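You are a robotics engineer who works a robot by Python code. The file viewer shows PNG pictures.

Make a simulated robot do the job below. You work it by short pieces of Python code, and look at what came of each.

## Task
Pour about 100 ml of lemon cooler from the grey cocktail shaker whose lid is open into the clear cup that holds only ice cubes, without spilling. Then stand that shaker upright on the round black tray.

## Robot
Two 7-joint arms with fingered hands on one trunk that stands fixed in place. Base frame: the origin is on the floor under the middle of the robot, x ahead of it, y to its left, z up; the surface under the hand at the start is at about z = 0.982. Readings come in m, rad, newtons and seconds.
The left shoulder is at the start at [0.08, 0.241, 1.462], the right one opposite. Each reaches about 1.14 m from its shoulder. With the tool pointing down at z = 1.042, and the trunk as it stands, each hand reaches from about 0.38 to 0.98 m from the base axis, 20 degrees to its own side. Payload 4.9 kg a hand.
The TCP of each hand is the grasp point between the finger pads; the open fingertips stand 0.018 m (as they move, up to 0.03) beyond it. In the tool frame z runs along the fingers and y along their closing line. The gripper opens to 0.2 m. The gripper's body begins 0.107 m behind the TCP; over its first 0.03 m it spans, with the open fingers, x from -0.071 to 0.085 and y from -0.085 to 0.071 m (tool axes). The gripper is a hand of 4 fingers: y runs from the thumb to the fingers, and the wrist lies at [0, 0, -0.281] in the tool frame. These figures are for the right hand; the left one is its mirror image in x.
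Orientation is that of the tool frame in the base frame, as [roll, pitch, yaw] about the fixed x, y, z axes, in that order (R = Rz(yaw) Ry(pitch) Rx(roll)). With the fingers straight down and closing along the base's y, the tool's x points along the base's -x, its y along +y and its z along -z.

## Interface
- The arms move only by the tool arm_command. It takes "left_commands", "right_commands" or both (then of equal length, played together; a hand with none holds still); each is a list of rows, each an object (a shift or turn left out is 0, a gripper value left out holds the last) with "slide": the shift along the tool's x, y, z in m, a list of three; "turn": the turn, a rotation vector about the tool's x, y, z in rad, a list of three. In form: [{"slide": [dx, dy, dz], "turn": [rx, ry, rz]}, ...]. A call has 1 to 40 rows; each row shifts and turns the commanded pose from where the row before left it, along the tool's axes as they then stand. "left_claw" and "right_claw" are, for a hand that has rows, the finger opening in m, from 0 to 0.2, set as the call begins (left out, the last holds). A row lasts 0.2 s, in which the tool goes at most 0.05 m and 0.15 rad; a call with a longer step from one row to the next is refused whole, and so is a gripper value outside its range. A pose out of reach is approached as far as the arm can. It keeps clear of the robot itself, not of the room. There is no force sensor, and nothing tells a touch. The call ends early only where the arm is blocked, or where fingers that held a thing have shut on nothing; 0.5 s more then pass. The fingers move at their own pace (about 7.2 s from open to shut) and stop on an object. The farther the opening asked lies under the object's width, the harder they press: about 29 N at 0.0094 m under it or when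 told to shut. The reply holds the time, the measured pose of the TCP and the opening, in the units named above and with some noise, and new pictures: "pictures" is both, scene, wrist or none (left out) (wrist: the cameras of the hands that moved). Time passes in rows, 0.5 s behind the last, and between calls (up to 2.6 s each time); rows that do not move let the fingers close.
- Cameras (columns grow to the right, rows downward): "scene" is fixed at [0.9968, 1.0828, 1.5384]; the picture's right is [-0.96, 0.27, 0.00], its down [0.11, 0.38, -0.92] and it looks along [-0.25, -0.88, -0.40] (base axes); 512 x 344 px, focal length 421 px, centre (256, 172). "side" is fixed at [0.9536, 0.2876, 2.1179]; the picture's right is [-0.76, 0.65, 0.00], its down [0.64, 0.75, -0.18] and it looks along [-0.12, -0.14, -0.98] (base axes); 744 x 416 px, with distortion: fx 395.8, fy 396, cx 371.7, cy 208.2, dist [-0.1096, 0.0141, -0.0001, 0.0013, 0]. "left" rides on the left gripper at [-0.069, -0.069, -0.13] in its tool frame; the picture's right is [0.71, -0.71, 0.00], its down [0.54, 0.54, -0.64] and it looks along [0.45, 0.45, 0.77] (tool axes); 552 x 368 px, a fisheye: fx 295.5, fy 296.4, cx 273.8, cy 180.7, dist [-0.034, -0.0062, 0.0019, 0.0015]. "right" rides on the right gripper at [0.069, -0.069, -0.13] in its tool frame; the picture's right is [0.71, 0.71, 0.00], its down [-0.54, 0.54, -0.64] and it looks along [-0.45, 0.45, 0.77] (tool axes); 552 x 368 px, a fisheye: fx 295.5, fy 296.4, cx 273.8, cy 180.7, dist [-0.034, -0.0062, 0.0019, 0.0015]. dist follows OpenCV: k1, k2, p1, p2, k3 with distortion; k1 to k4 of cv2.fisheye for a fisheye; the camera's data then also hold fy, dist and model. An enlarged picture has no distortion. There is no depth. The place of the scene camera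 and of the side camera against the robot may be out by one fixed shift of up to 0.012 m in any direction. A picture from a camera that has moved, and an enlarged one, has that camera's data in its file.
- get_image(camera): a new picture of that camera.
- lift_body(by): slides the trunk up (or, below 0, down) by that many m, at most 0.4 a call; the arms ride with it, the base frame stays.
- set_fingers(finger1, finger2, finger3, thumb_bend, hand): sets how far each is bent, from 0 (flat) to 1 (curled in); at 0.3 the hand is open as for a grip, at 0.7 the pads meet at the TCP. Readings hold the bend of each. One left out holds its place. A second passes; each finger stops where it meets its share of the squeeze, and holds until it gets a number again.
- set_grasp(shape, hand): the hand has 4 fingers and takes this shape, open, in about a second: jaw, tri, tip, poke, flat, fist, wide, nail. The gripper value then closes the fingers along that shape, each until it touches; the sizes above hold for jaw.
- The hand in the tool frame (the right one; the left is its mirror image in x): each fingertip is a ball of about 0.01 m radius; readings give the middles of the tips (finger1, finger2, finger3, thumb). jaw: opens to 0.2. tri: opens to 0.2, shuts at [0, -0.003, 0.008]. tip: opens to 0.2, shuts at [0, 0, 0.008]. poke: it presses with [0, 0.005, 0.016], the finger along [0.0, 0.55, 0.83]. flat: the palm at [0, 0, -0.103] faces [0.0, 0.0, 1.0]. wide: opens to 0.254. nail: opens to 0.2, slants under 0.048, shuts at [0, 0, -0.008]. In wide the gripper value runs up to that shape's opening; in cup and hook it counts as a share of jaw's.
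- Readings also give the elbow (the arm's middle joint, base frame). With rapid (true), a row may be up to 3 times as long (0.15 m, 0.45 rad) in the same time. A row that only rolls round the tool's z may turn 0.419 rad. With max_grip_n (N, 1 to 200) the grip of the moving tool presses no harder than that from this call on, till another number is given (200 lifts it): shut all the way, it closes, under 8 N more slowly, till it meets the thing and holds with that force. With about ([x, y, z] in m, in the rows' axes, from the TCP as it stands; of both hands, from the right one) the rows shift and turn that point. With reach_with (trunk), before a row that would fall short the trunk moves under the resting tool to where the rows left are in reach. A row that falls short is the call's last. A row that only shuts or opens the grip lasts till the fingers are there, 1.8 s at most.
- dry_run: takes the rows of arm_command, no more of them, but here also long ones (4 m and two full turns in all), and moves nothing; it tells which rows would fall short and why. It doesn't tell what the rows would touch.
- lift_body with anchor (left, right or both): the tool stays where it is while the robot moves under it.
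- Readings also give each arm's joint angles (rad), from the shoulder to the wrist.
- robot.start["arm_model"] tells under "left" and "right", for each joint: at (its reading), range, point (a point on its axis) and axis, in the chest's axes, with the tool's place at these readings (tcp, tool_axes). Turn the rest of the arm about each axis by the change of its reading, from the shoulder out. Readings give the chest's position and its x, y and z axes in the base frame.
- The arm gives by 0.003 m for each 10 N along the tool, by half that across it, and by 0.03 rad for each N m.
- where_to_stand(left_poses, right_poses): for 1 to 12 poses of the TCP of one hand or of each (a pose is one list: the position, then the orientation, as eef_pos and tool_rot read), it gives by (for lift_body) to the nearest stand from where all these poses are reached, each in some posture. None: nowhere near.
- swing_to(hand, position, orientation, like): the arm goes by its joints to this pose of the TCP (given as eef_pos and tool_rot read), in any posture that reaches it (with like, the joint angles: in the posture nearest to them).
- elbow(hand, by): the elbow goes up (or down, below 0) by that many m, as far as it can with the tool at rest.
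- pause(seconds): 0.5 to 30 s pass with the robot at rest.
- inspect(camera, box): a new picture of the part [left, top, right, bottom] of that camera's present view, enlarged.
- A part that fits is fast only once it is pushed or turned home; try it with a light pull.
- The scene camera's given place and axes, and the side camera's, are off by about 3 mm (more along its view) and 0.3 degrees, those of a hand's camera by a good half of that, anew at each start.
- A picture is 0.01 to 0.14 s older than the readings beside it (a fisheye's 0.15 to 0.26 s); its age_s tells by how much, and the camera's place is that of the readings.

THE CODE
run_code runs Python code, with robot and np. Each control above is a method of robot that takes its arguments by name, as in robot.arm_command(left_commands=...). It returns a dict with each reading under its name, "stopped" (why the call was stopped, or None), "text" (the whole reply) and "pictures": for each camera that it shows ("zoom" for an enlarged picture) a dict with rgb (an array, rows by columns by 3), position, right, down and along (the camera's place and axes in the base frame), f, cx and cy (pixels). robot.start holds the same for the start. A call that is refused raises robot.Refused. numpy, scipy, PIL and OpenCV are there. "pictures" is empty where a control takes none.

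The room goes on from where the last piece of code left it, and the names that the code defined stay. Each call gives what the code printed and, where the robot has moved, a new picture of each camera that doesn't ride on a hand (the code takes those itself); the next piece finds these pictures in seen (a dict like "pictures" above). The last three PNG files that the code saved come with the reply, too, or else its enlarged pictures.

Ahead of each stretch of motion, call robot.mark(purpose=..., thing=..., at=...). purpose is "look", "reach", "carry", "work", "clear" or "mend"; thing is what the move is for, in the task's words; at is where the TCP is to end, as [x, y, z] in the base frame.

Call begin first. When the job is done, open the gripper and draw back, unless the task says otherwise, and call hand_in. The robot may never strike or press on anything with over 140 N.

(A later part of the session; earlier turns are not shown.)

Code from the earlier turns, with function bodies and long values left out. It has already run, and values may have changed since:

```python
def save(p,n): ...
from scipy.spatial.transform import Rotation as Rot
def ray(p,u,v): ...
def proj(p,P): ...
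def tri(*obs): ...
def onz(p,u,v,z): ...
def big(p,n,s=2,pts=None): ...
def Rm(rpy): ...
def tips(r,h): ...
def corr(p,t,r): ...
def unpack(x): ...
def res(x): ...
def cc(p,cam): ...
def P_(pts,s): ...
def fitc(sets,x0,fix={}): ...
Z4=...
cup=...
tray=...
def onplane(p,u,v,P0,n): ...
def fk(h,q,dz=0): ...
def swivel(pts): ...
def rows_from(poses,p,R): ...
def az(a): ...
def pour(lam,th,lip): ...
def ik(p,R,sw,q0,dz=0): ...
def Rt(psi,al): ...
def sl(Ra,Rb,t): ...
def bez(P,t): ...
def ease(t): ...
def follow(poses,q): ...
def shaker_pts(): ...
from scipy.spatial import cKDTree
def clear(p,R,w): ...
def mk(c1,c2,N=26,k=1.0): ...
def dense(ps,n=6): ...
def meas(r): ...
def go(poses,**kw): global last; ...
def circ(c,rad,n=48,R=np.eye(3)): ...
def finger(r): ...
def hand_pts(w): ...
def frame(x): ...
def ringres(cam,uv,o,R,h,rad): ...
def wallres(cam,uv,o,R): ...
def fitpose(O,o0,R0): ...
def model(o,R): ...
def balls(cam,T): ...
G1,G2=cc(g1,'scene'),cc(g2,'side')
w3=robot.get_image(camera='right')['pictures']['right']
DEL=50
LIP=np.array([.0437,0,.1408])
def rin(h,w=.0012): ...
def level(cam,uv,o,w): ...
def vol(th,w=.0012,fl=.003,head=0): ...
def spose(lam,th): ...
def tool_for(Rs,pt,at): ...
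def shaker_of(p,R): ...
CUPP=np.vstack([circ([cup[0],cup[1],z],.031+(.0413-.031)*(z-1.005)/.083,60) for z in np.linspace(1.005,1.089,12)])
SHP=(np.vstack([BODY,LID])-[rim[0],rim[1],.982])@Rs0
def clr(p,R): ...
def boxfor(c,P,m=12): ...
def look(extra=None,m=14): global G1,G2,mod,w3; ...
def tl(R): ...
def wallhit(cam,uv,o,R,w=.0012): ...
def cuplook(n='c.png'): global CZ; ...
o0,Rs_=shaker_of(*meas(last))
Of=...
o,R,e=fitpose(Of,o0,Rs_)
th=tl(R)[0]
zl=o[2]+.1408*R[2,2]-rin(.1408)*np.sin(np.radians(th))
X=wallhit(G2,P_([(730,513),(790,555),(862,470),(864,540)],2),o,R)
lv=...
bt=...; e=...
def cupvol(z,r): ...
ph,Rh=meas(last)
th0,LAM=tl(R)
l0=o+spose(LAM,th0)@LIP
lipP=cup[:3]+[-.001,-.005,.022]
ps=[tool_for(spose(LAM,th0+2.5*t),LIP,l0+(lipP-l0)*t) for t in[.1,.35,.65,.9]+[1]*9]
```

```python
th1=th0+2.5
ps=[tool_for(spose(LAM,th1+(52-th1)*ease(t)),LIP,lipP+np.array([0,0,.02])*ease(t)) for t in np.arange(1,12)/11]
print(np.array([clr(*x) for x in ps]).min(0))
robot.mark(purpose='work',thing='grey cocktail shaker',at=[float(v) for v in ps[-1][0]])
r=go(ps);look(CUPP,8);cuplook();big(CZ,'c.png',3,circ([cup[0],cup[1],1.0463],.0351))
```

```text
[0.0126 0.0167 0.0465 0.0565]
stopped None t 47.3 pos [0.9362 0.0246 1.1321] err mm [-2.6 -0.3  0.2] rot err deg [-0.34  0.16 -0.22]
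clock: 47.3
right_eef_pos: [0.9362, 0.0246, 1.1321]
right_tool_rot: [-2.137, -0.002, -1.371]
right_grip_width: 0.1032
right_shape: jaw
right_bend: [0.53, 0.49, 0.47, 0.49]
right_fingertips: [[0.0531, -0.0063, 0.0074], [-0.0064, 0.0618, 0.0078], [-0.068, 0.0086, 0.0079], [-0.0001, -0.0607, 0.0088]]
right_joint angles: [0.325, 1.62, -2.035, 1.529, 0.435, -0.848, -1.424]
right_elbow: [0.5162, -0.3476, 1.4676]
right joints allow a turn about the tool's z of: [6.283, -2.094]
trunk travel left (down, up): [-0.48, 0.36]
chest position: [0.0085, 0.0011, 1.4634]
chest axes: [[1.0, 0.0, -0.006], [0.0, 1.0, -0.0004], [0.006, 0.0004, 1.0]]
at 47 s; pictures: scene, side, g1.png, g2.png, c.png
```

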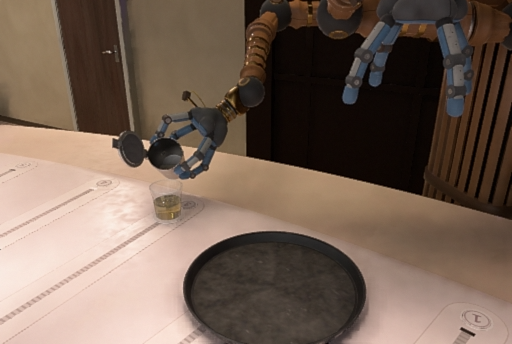

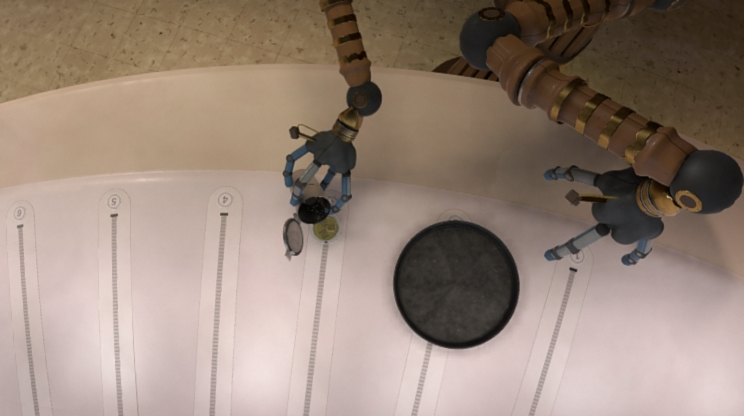

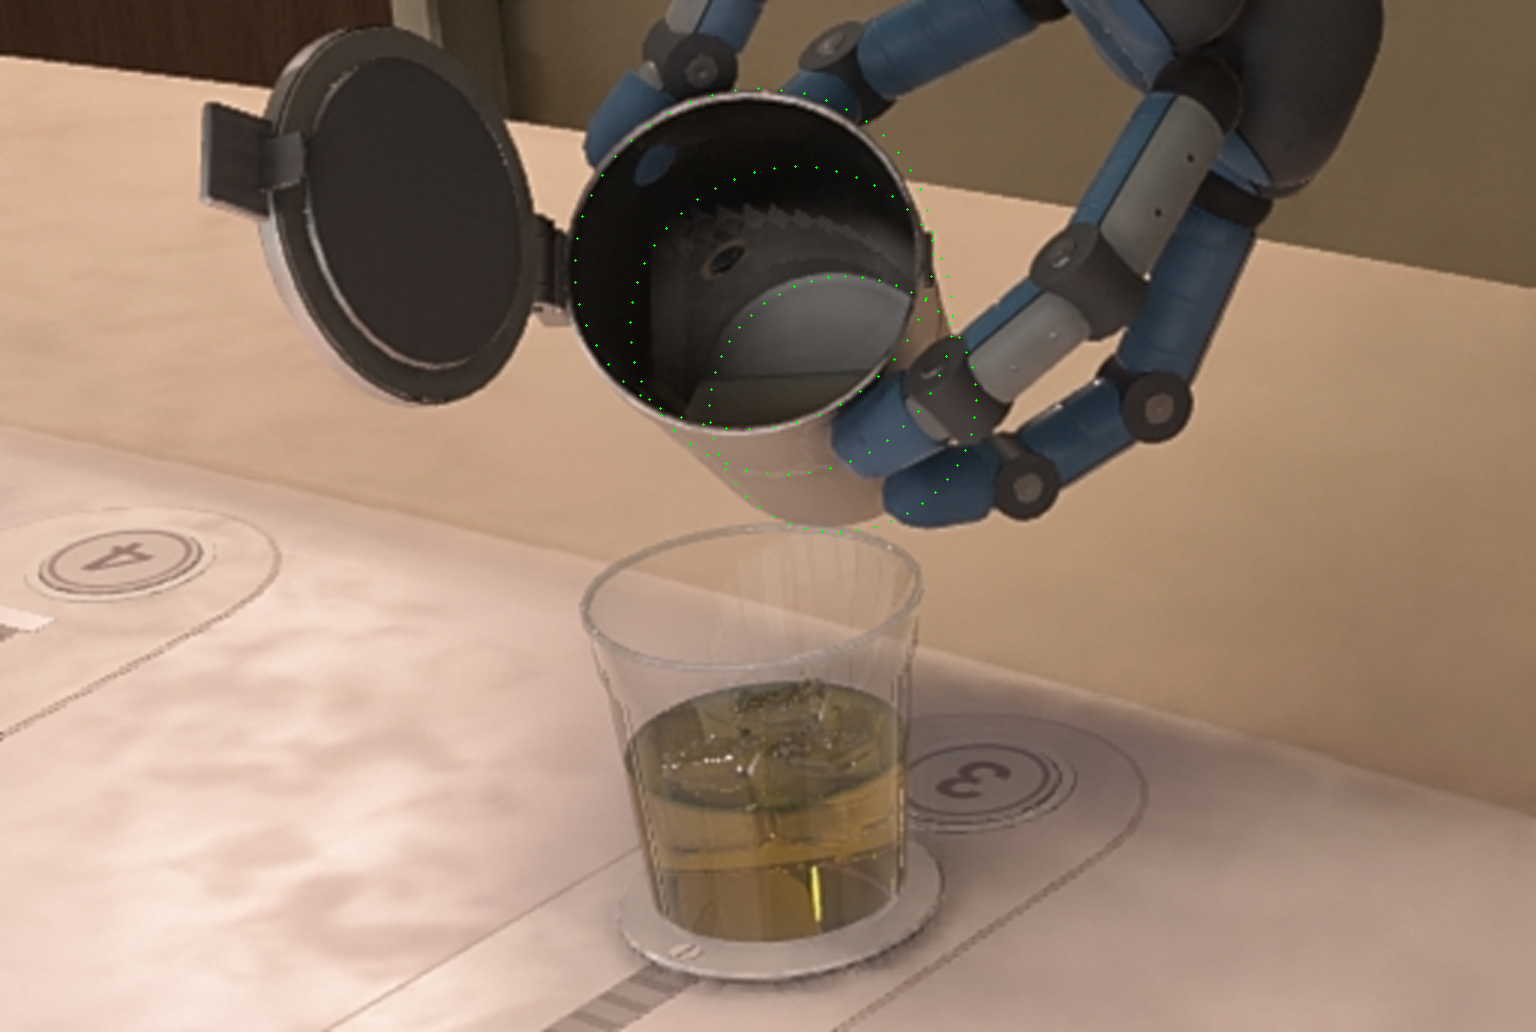

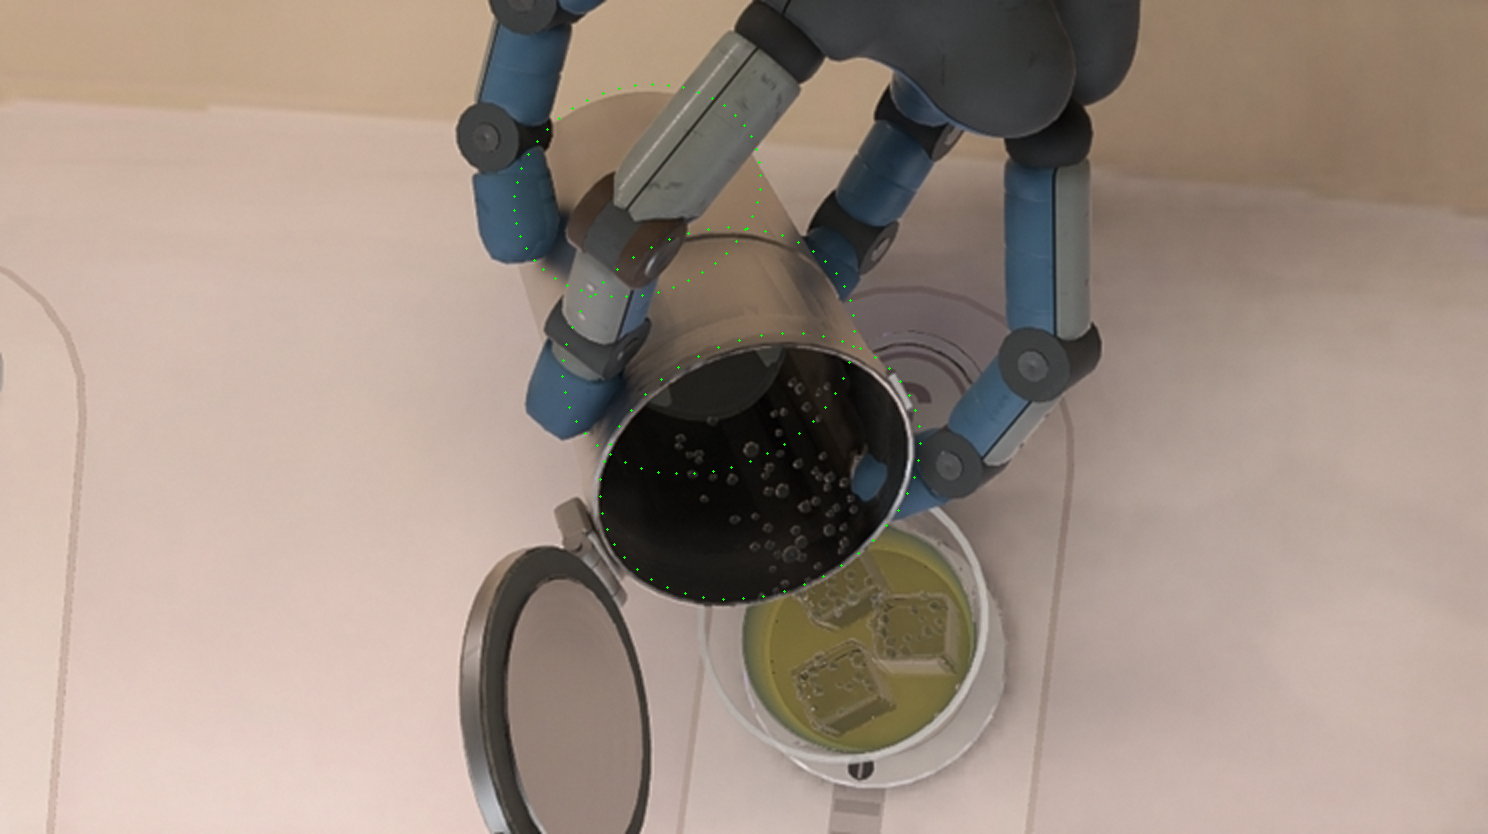

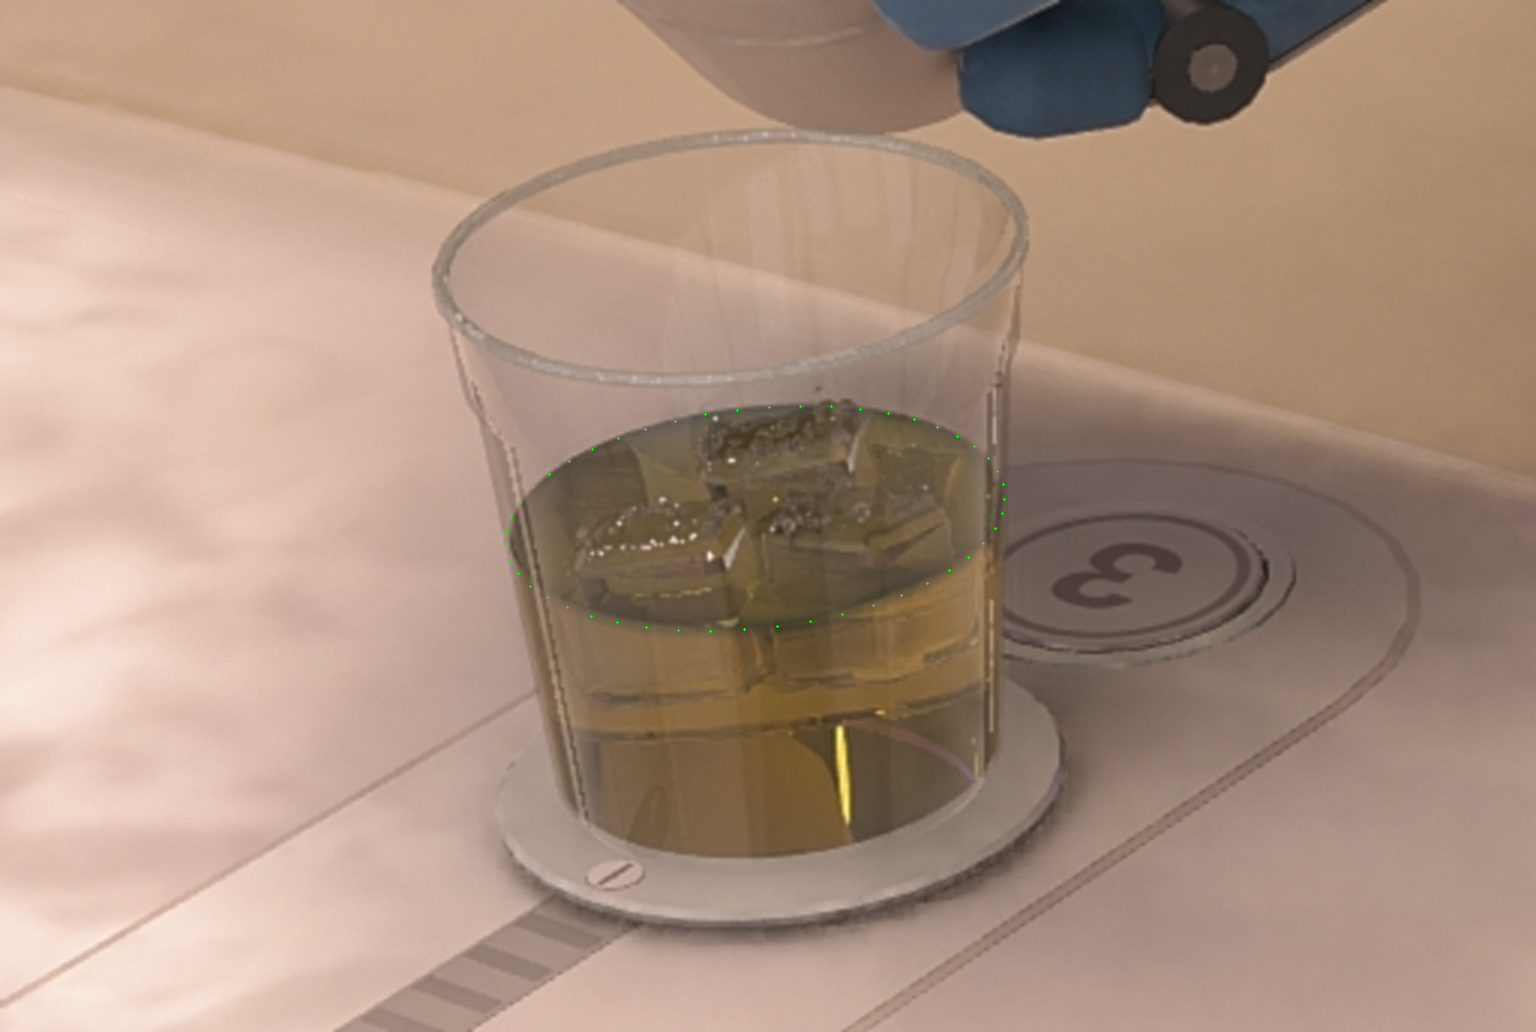

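```python
o0,Rs_=shaker_of(*meas(last))
Of=[(G1,'rim',P_([(745,90),(923,260),(740,435),(566,268),(620,140),(868,138),(618,388),(872,380)],3)),(G1,'bot',P_([(770,517),(820,526),(870,520)],3)),(G1,'wall',P_([(690,457),(735,495),(942,310)],3)),
(G2,'rim',P_([(790,341),(916,450),(725,607),(592,500),(690,368),(870,365),(880,540),(630,575)],2)),(G2,'bot',P_([(570,112),(620,94),(665,92)],2)),(G2,'band',P_([(700,237),(750,236),(800,252)],2)),(G2,'wall',P_([(780,198),(860,342),(535,315),(580,465)],2))]
o,R,e=fitpose(Of,o0,Rs_);print(o-o0,e.round(1));print(tl(R),tl(Rs_))
th=tl(R)[0];zl=o[2]+.1408*R[2,2]-rin(.1408)*np.sin(np.radians(th))
X=np.vstack([wallhit(G1,P_([(740,375),(800,374),(850,373)],3),o,R),wallhit(G2,P_([(660,409),(705,418),(750,402),(780,358)],2),o,R)]);print([round(vol(th,head=z-zl)) for z in X[:,2]])
print('tips',(tips(last,'right')-o)@R@Rot.from_euler('z',-DEL,degrees=True).as_matrix())
ph,Rh=meas(last);th0,LAM=tl(R);oT=Rh.T@(o-ph);RT=Rh.T@spose(LAM,th0)
LT=82
oTray=np.array([tray[0],tray[1],1.0068])+.04*az(LT-DEL)
pt,Rtr=tool_for(spose(LT,0),np.zeros(3),oTray);print(pt,Rtr[:,2],np.degrees(np.arcsin(-Rtr[2,2])))
RIM=np.vstack([circ([tray[0],tray[1],z],rr,200) for z,rr in((1.028,.175),(1.028,.170),(1.018,.165),(1.008,.16))]);TR=cKDTree(RIM)
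def trc(p,R,w=.11):
    H=hand_pts(w);H=np.vstack([H,[[.059*np.cos(t),.059*np.sin(t),-.155,.01] for t in np.arange(32)*np.pi/16]]);X=p+H[:,:3]@R.T;o,Rs=shaker_of(p,R)
    return np.array([(TR.query(X)[0]-H[:,3]).min(),(X[:,2]-H[:,3]).min()-1.007,TR.query(o+SHP@Rs.T)[0].min()])
print(trc(pt,Rtr),trc(pt,Rtr,.14))
big(w3,'w2.png',2,model(o,R))
```

```text
[ 0.0032 -0.      0.0013] [ 0.2 -0.2  0.4 -0.4  0.5 -0.8 -0.1  0.5 -0.2 -0.9 -0.6  1.1  0.4 -0.3  0.5  0.2 -0.1  0.9  0.1  0.1  0.9 -0.4 -0.3 -0.4 -0.1  0.3  0.3  0.5  0.8
 -1.3 -0.6  0.1]
(np.float64(53.07066869384001), np.float64(77.22311819072631)) (np.float64(52.36727401106927), np.float64(76.68861026631242))
[68, 68, 68, 65, 68, 69, 69]
tips [[-0.0028 -0.0445  0.042 ]
 [-0.0022  0.0459  0.0387]
 [ 0.0017  0.0493  0.12  ]
 [ 0.0021 -0.0477  0.1179]]
[0.8148 0.4706 1.0835] [ 0.8511  0.5229 -0.0463] 2.6524779281111166
[0.0248 0.0035 0.0829] [ 0.0248 -0.0007  0.0829]
at 47 s; pictures: w2.png
```

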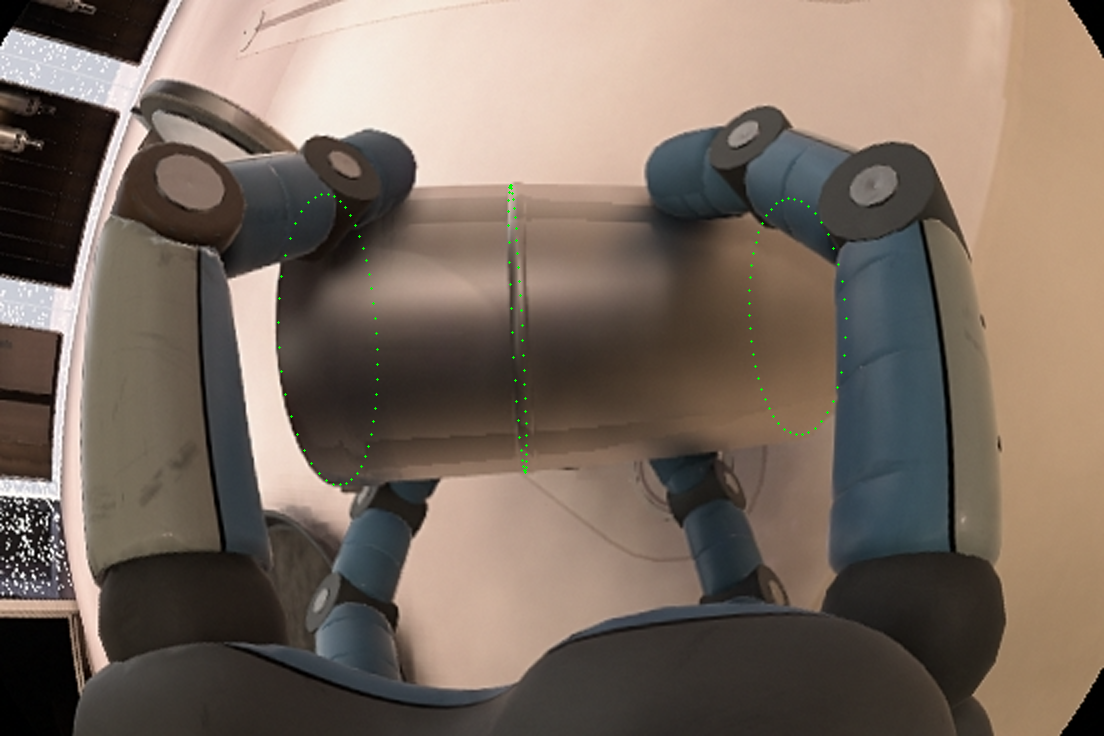

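```python
cmd=[ph.copy(),Rh.copy()]
oTray=np.array([tray[0],tray[1],1.0068])+.03*az(LT-DEL)
N=30;car=[]
for t in np.arange(1,N+1)/N:
    s=ease(t);th=th0*(1-ease(np.clip(t/.62,0,1)))
    P=bez([o,o+[-.12,-.03,.03],[.76,.15,1.10],oTray+[0,0,.085],oTray+[0,0,.014]],s)
    car.append(tool_for(spose(LAM+(LT-LAM)*s-22*np.sin(np.pi*s)*(1-s),th),np.zeros(3),P))
C=np.array([clr(*x) for x in car]);T=np.array([trc(*x) for x in car]);print(C.min(0),T.min(0))
rw=rows_from(car,*cmd);ms=max(np.linalg.norm(r['slide']) for r in rw);print(ms,max(np.linalg.norm(r['turn']) for r in rw))
for q,e,pts in follow(car,last['right_joint angles'])[2::3]:print(q.round(2),round(e,3),pts[3].round(2),pts[5].round(2))
d=robot.dry_run(right_commands=rows_from(car+[tool_for(spose(LT,0),np.zeros(3),oTray)],*cmd))['text'].split('\n')[0];print(d)
if d.startswith('every') and C[:,:2].min()>.012 and T[:,0].min()>.012 and T[:,2].min()>.02 and ms<.05:
    robot.mark(purpose='carry',thing='grey cocktail shaker to the round black tray',at=[float(v) for v in tool_for(spose(LT,0),np.zeros(3),oTray)[0]])
    r=go(car);look(m=35)
```

```text
[0.0141 0.0289 0.0188 0.0217] [0.0283 0.0175 0.0529]
0.03733193586512073 0.07667118123212958
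[ 0.36  1.6  -2.01  1.57  0.38 -0.87 -1.36] 0.0 [ 0.51 -0.36  1.46] [ 0.69 -0.03  1.28]
[ 0.44  1.53 -1.95  1.71  0.23 -0.98 -1.19] 0.0 [ 0.5  -0.4   1.43] [ 0.65 -0.04  1.28]
[ 0.48  1.42 -1.89  1.83  0.02 -1.13 -1.01] 0.0 [ 0.49 -0.41  1.38] [ 0.59 -0.02  1.26]
[ 0.41  1.28 -1.86  1.85 -0.2  -1.23 -0.84] 0.0 [ 0.49 -0.38  1.32] [0.55 0.02 1.23]
[ 0.25  1.18 -1.82  1.73 -0.37 -1.24 -0.69] 0.0 [ 0.49 -0.3   1.28] [0.53 0.1  1.2 ]
[ 0.03  1.15 -1.76  1.5  -0.45 -1.15 -0.56] 0.0 [ 0.49 -0.21  1.27] [0.53 0.19 1.17]
[-0.18  1.16 -1.71  1.22 -0.47 -1.01 -0.48] 0.0 [ 0.47 -0.13  1.28] [0.55 0.26 1.16]
[-0.33  1.16 -1.69  0.99 -0.5  -0.89 -0.38] 0.0 [ 0.45 -0.07  1.28] [0.56 0.3  1.14]
[-0.4   1.14 -1.69  0.86 -0.54 -0.83 -0.31] 0.0 [ 0.44 -0.05  1.27] [0.57 0.32 1.12]
[-0.41  1.14 -1.69  0.83 -0.56 -0.82 -0.28] 0.0 [ 0.43 -0.04  1.27] [0.57 0.32 1.11]
every row is in reach
stopped None t 54.2 pos [0.8073 0.4651 1.0989] err mm [ 0.9 -0.2  1.4] rot err deg [ 0.33 -0.01  0.05]
clock: 54.2
right_eef_pos: [0.8073, 0.4651, 1.0989]
right_tool_rot: [-1.634, 0.82, -1.065]
right_grip_width: 0.1033
right_shape: jaw
right_bend: [0.53, 0.49, 0.47, 0.49]
right_fingertips: [[0.0531, -0.0063, 0.0074], [-0.0061, 0.0605, 0.0081], [-0.068, 0.0086, 0.0079], [-0.0001, -0.0607, 0.0088]]
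right_joint angles: [-0.393, 1.129, -1.667, 0.876, -0.574, -0.833, -0.311]
right_elbow: [0.4354, -0.0499, 1.2678]
right joints allow a turn about the tool's z of: [3.665, -3.142]
trunk travel left (down, up): [-0.48, 0.36]
chest position: [0.0083, 0.0034, 1.4607]
chest axes: [[1.0, 0.0, -0.0054], [0.0, 1.0, -0.0021], [0.0054, 0.0021, 1.0]]
at 54 s; pictures: scene, side, w2.png, g1.png, g2.png
```

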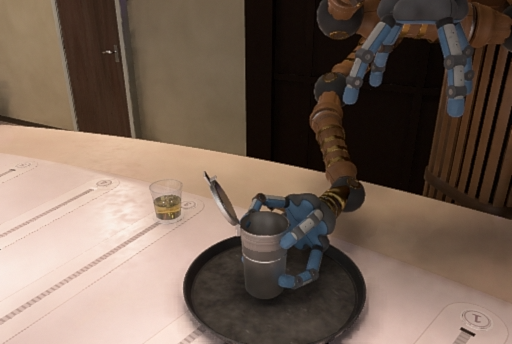

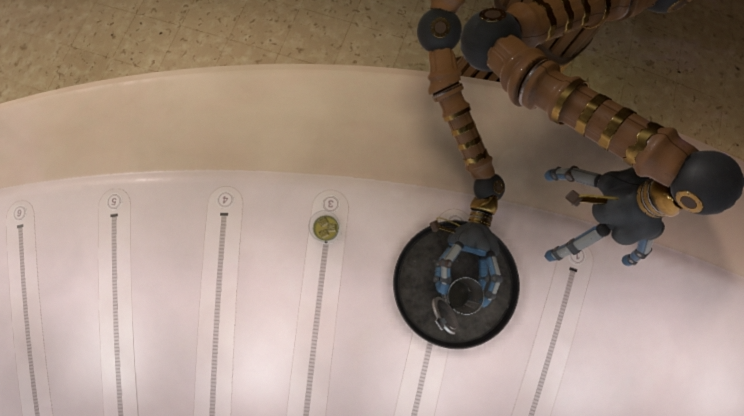

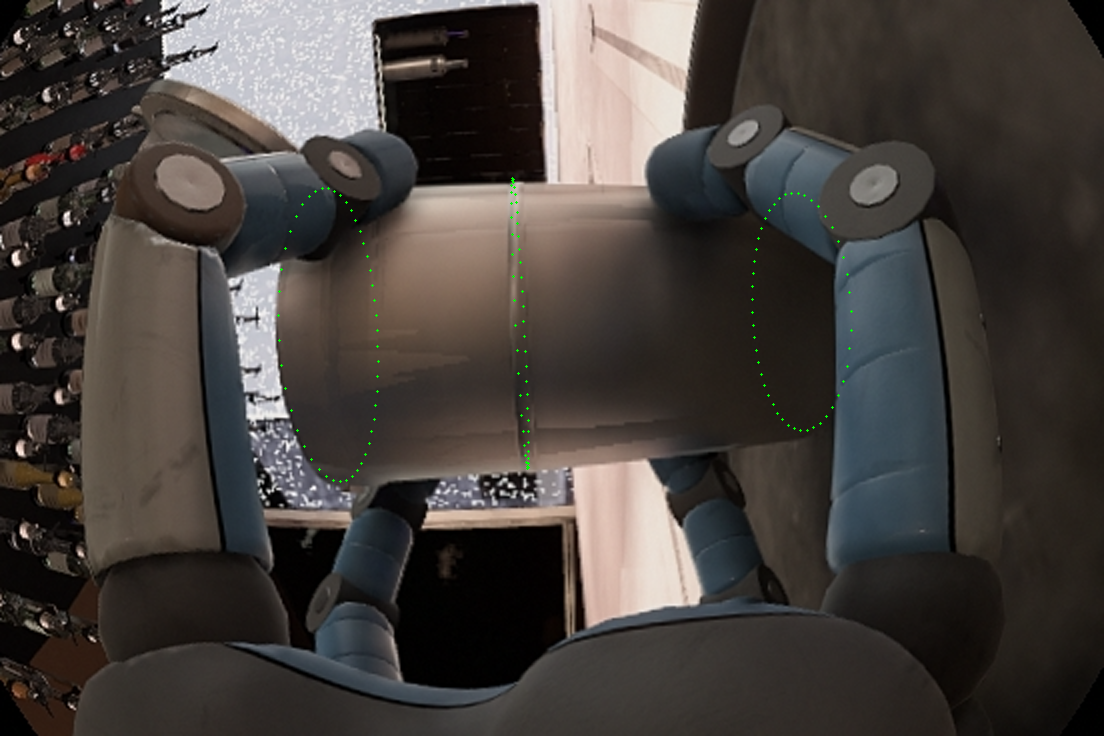

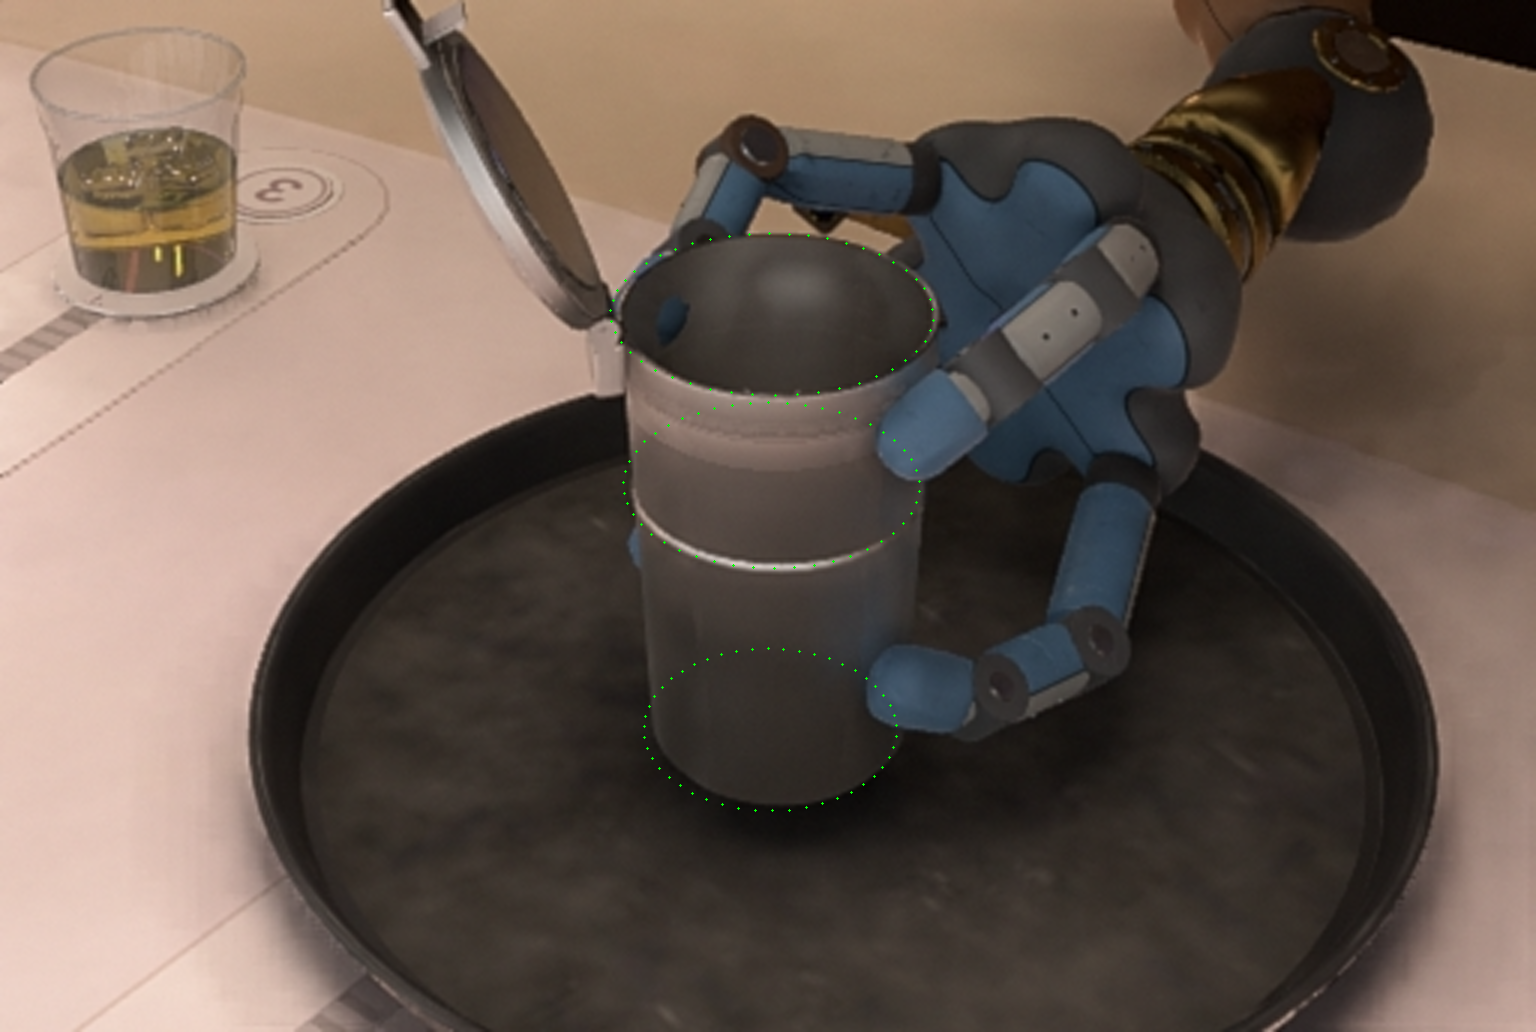

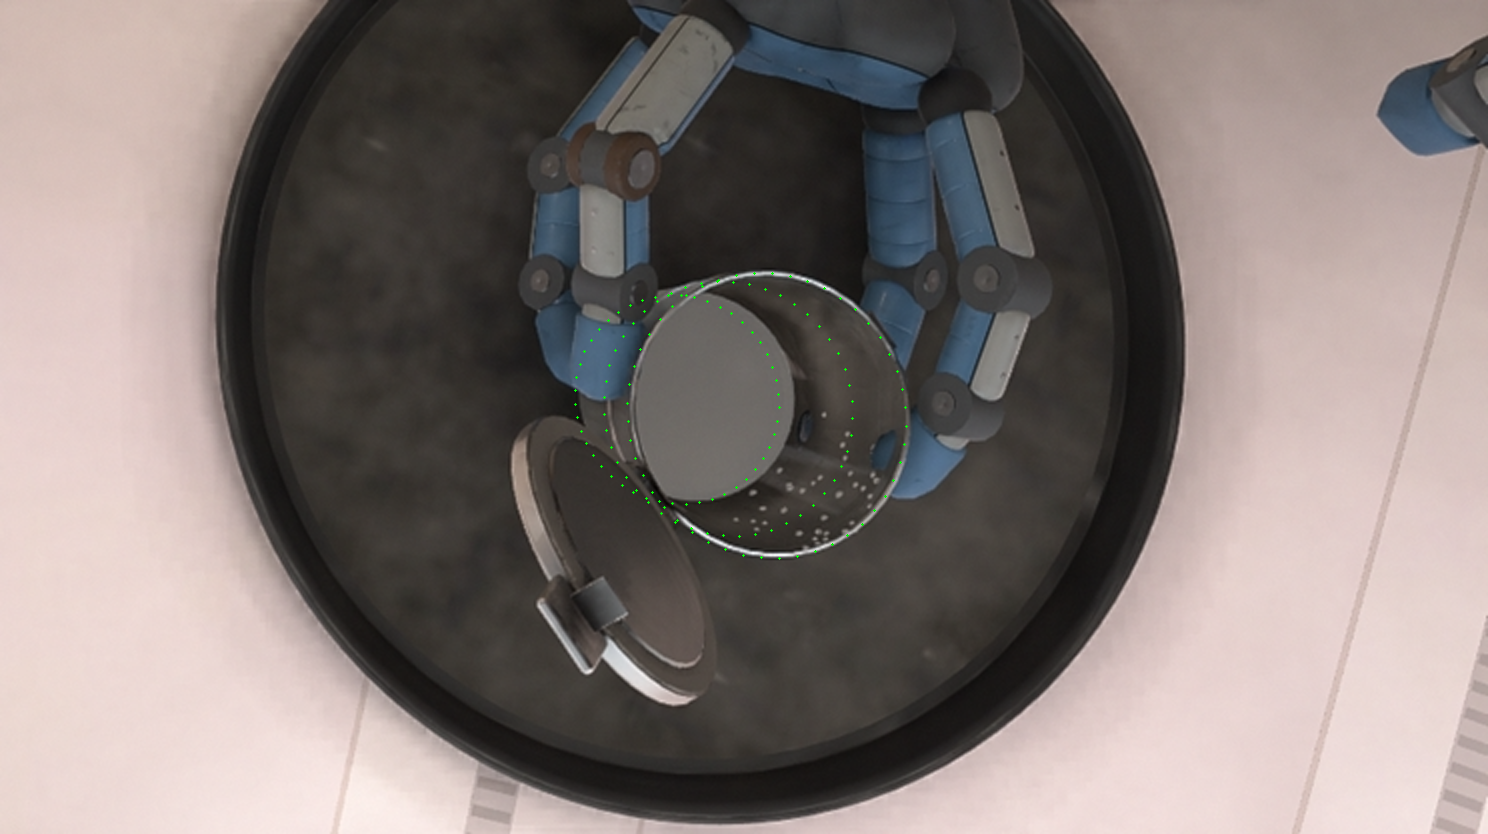

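```python
ph,Rh=meas(last);o,R=shaker_of(ph,Rh);print(o,tl(R));cmd=[ph.copy(),Rh.copy()]
dz=1.0062-o[2]
r=go([(ph+np.array([0,0,dz])*t,Rh) for t in(.15,.42,.68,.85,.95,1)]);print(shaker_of(*meas(last))[0]);look(m=35)
```

```text
[0.8126 0.473  1.0222] (np.float64(0.32862161898122844), np.float64(-92.180224413454))
stopped None t 55.8 pos [0.8067 0.4651 1.0834] err mm [-0.6  0.   0.5] rot err deg [ 0.04 -0.07 -0.08]
clock: 55.8
right_eef_pos: [0.8067, 0.4651, 1.0834]
right_tool_rot: [-1.632, 0.82, -1.065]
right_grip_width: 0.1033
right_shape: jaw
right_bend: [0.53, 0.49, 0.47, 0.49]
right_fingertips: [[0.0531, -0.0063, 0.0074], [-0.0061, 0.0605, 0.0081], [-0.068, 0.0086, 0.0079], [-0.0001, -0.0607, 0.0088]]
right_joint angles: [-0.415, 1.114, -1.667, 0.824, -0.607, -0.817, -0.269]
right_elbow: [0.4305, -0.0392, 1.2608]
right joints allow a turn about the tool's z of: [3.665, -3.142]
trunk travel left (down, up): [-0.48, 0.36]
chest position: [0.0083, 0.0034, 1.4606]
chest axes: [[1.0, 0.0, -0.0054], [0.0, 1.0, -0.0021], [0.0054, 0.0021, 1.0]]
[0.8121 0.473  1.0067]
at 56 s; pictures: scene, side, w2.png, g1.png, g2.png
```

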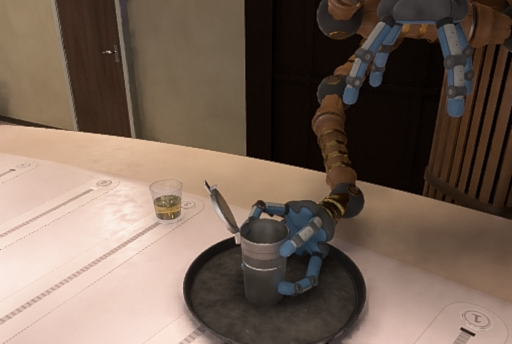

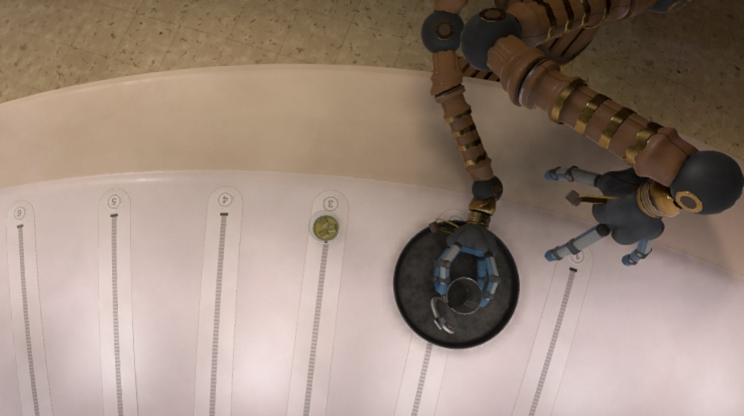

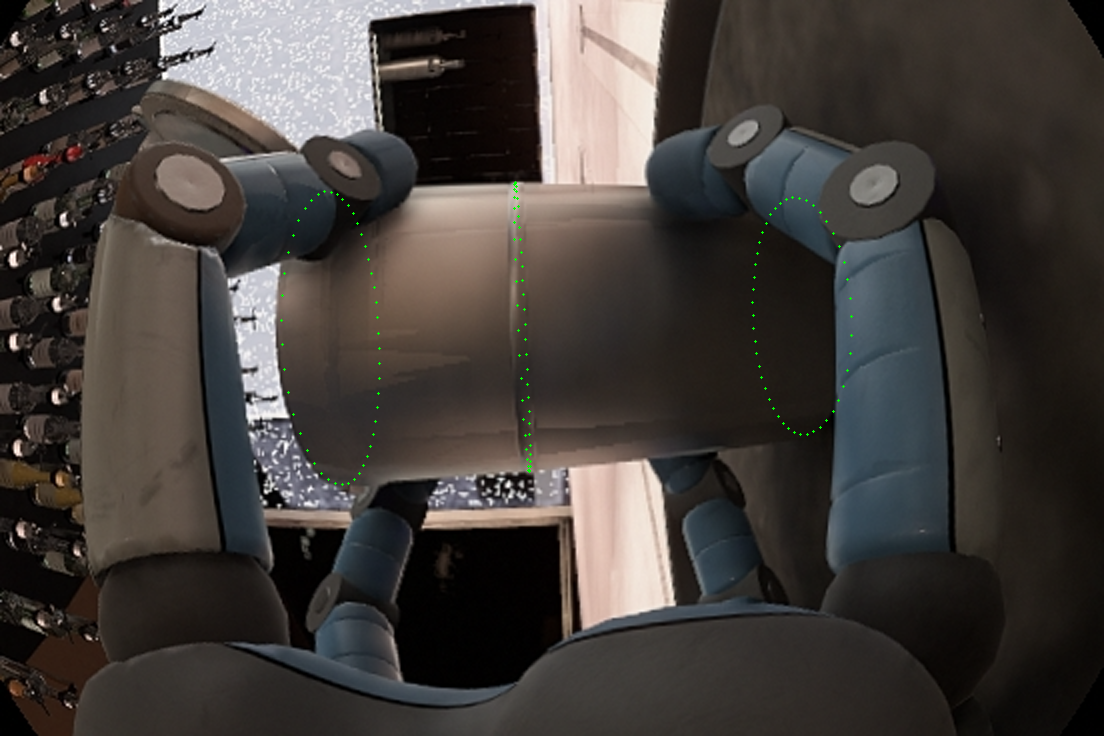

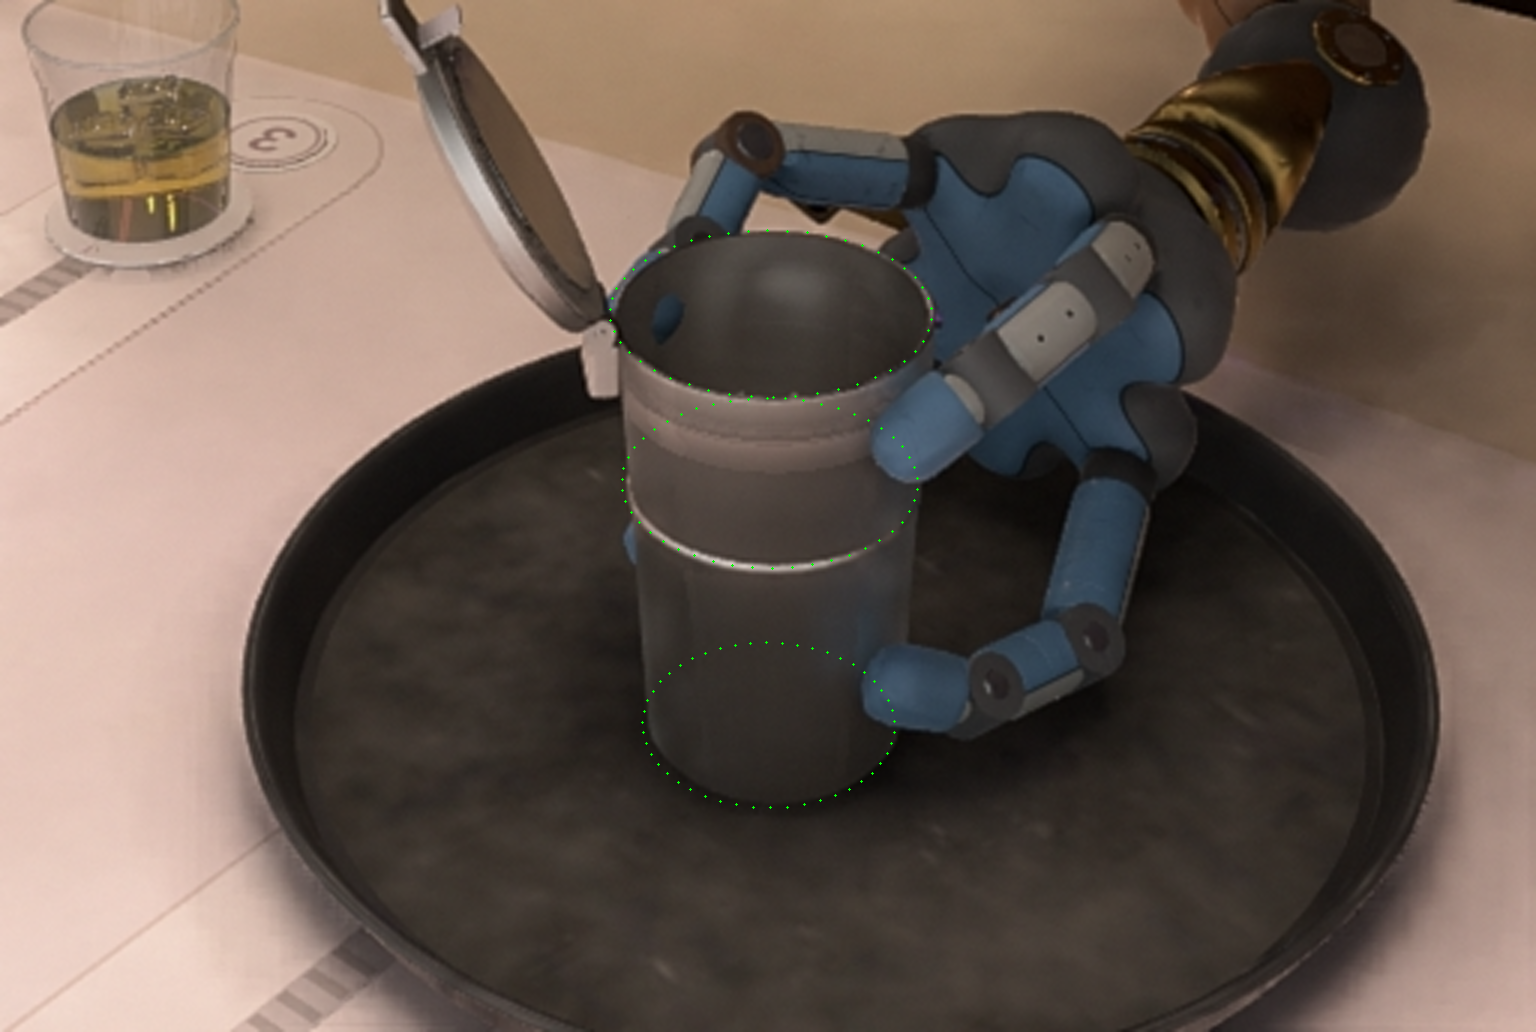

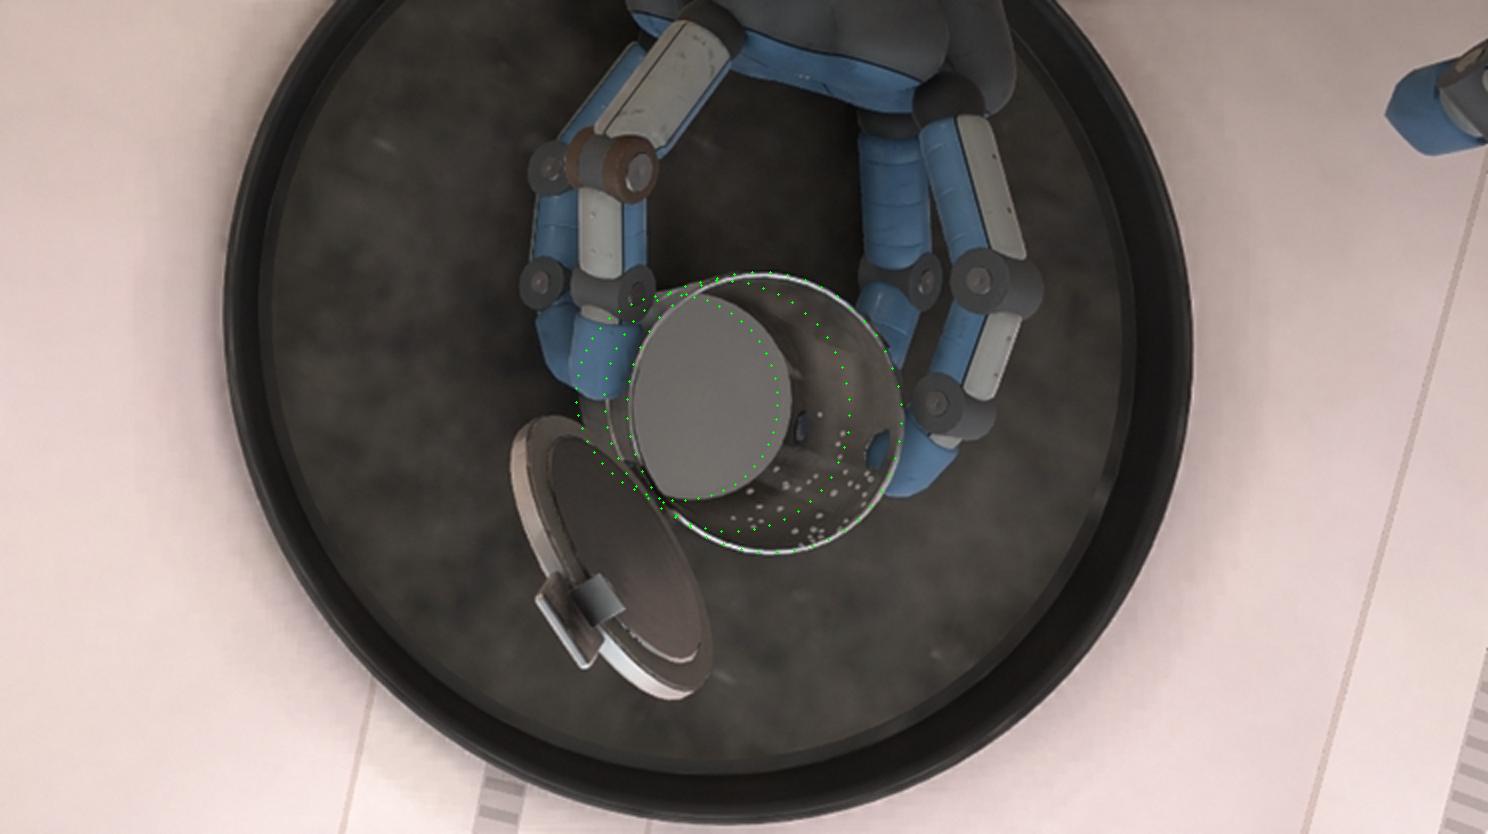

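```python
ph,Rh=meas(last);cmd=[ph.copy(),Rh.copy()];oS,RS=shaker_of(ph,Rh);TS=cKDTree(oS+SHP@RS.T)
bk=-az(LT-DEL);up=np.array([0,0,1.])
ps=[(ph+up*z/1000,Rh) for z in(-.8,-.8,-.8,-.6,.6,2.6,5,8)]
a=ph+up*.008
for t in np.arange(1,15)/14:
    s=ease(.12+.88*t);ps.append((bez([a,a+up*.025+bk*.015,a+up*.055+bk*.08,a+up*.075+bk*.16],s),Rh))
H=hand_pts(.148)
for p,R in ps[7::2]:print((p-ph).round(3),trc(p,R,.148)[:2],(TS.query(p+H[:,:3]@R.T)[0]-H[:,3]).min().round(4))
d=robot.dry_run(right_commands=rows_from(ps,*cmd))['text'].split('\n')[0];print(d)
if d.startswith('every') and min(trc(p,R,.148)[0] for p,R in ps)>.01:
    robot.mark(purpose='clear',thing='grey cocktail shaker',at=[float(v) for v in ps[-1][0]])
    r=go(ps,right_claw=.15)
    f1=cc(robot.inspect(camera='scene',box=[135,160,380,344])['pictures']['zoom'],'scene');big(f1,'g1.png',3,model(oS,RS))
    f2=cc(robot.inspect(camera='side',box=[270,165,380,265])['pictures']['zoom'],'side');big(f2,'g2.png',2)
    f3=cc(robot.inspect(camera='side',box=[290,110,540,355])['pictures']['zoom'],'side');big(f3,'g3.png',2,model(oS,RS))
```

```text
[0.    0.    0.008] [0.0256 0.005 ] 0.0001
[-0.009 -0.005  0.02 ] [0.0232 0.0166] 0.0085
[-0.023 -0.015  0.032] [0.0259 0.0293] 0.0142
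[-0.047 -0.029  0.047] [0.0395 0.044 ] 0.0298
[-0.076 -0.047  0.061] [0.0444 0.0582] 0.0559
[-0.105 -0.065  0.073] [0.0505 0.0698] 0.0854
[-0.127 -0.079  0.08 ] [0.0566 0.0773] 0.1093
[-0.136 -0.085  0.083] [0.059 0.08 ] 0.1188
every row is in reach
stopped None t 62.6 pos [0.6717 0.3805 1.1645] err mm [ 0.7  0.2 -1.9] rot err deg [-0.04 -0.16 -0.01]
clock: 62.6
right_eef_pos: [0.6717, 0.3805, 1.1645]
right_tool_rot: [-1.629, 0.818, -1.063]
right_grip_width: 0.1501
right_shape: jaw
right_bend: [0.4, 0.4, 0.4, 0.4]
right_fingertips: [[0.0849, -0.0006, 0.0082], [0.0005, 0.0855, 0.008], [-0.0853, 0.0, 0.0078], [0.0001, -0.0838, 0.0077]]
right_joint angles: [-0.073, 1.121, -1.77, 1.627, -0.483, -1.23, -0.602]
right_elbow: [0.4747, -0.1694, 1.2602]
right joints allow a turn about the tool's z of: [4.538, -2.094]
trunk travel left (down, up): [-0.48, 0.36]
chest position: [0.0072, 0.0022, 1.462]
chest axes: [[1.0, 0.0, -0.005], [0.0, 1.0, -0.0014], [0.005, 0.0014, 1.0]]
at 63 s; pictures: scene, side, g1.png, g2.png, g3.png
```

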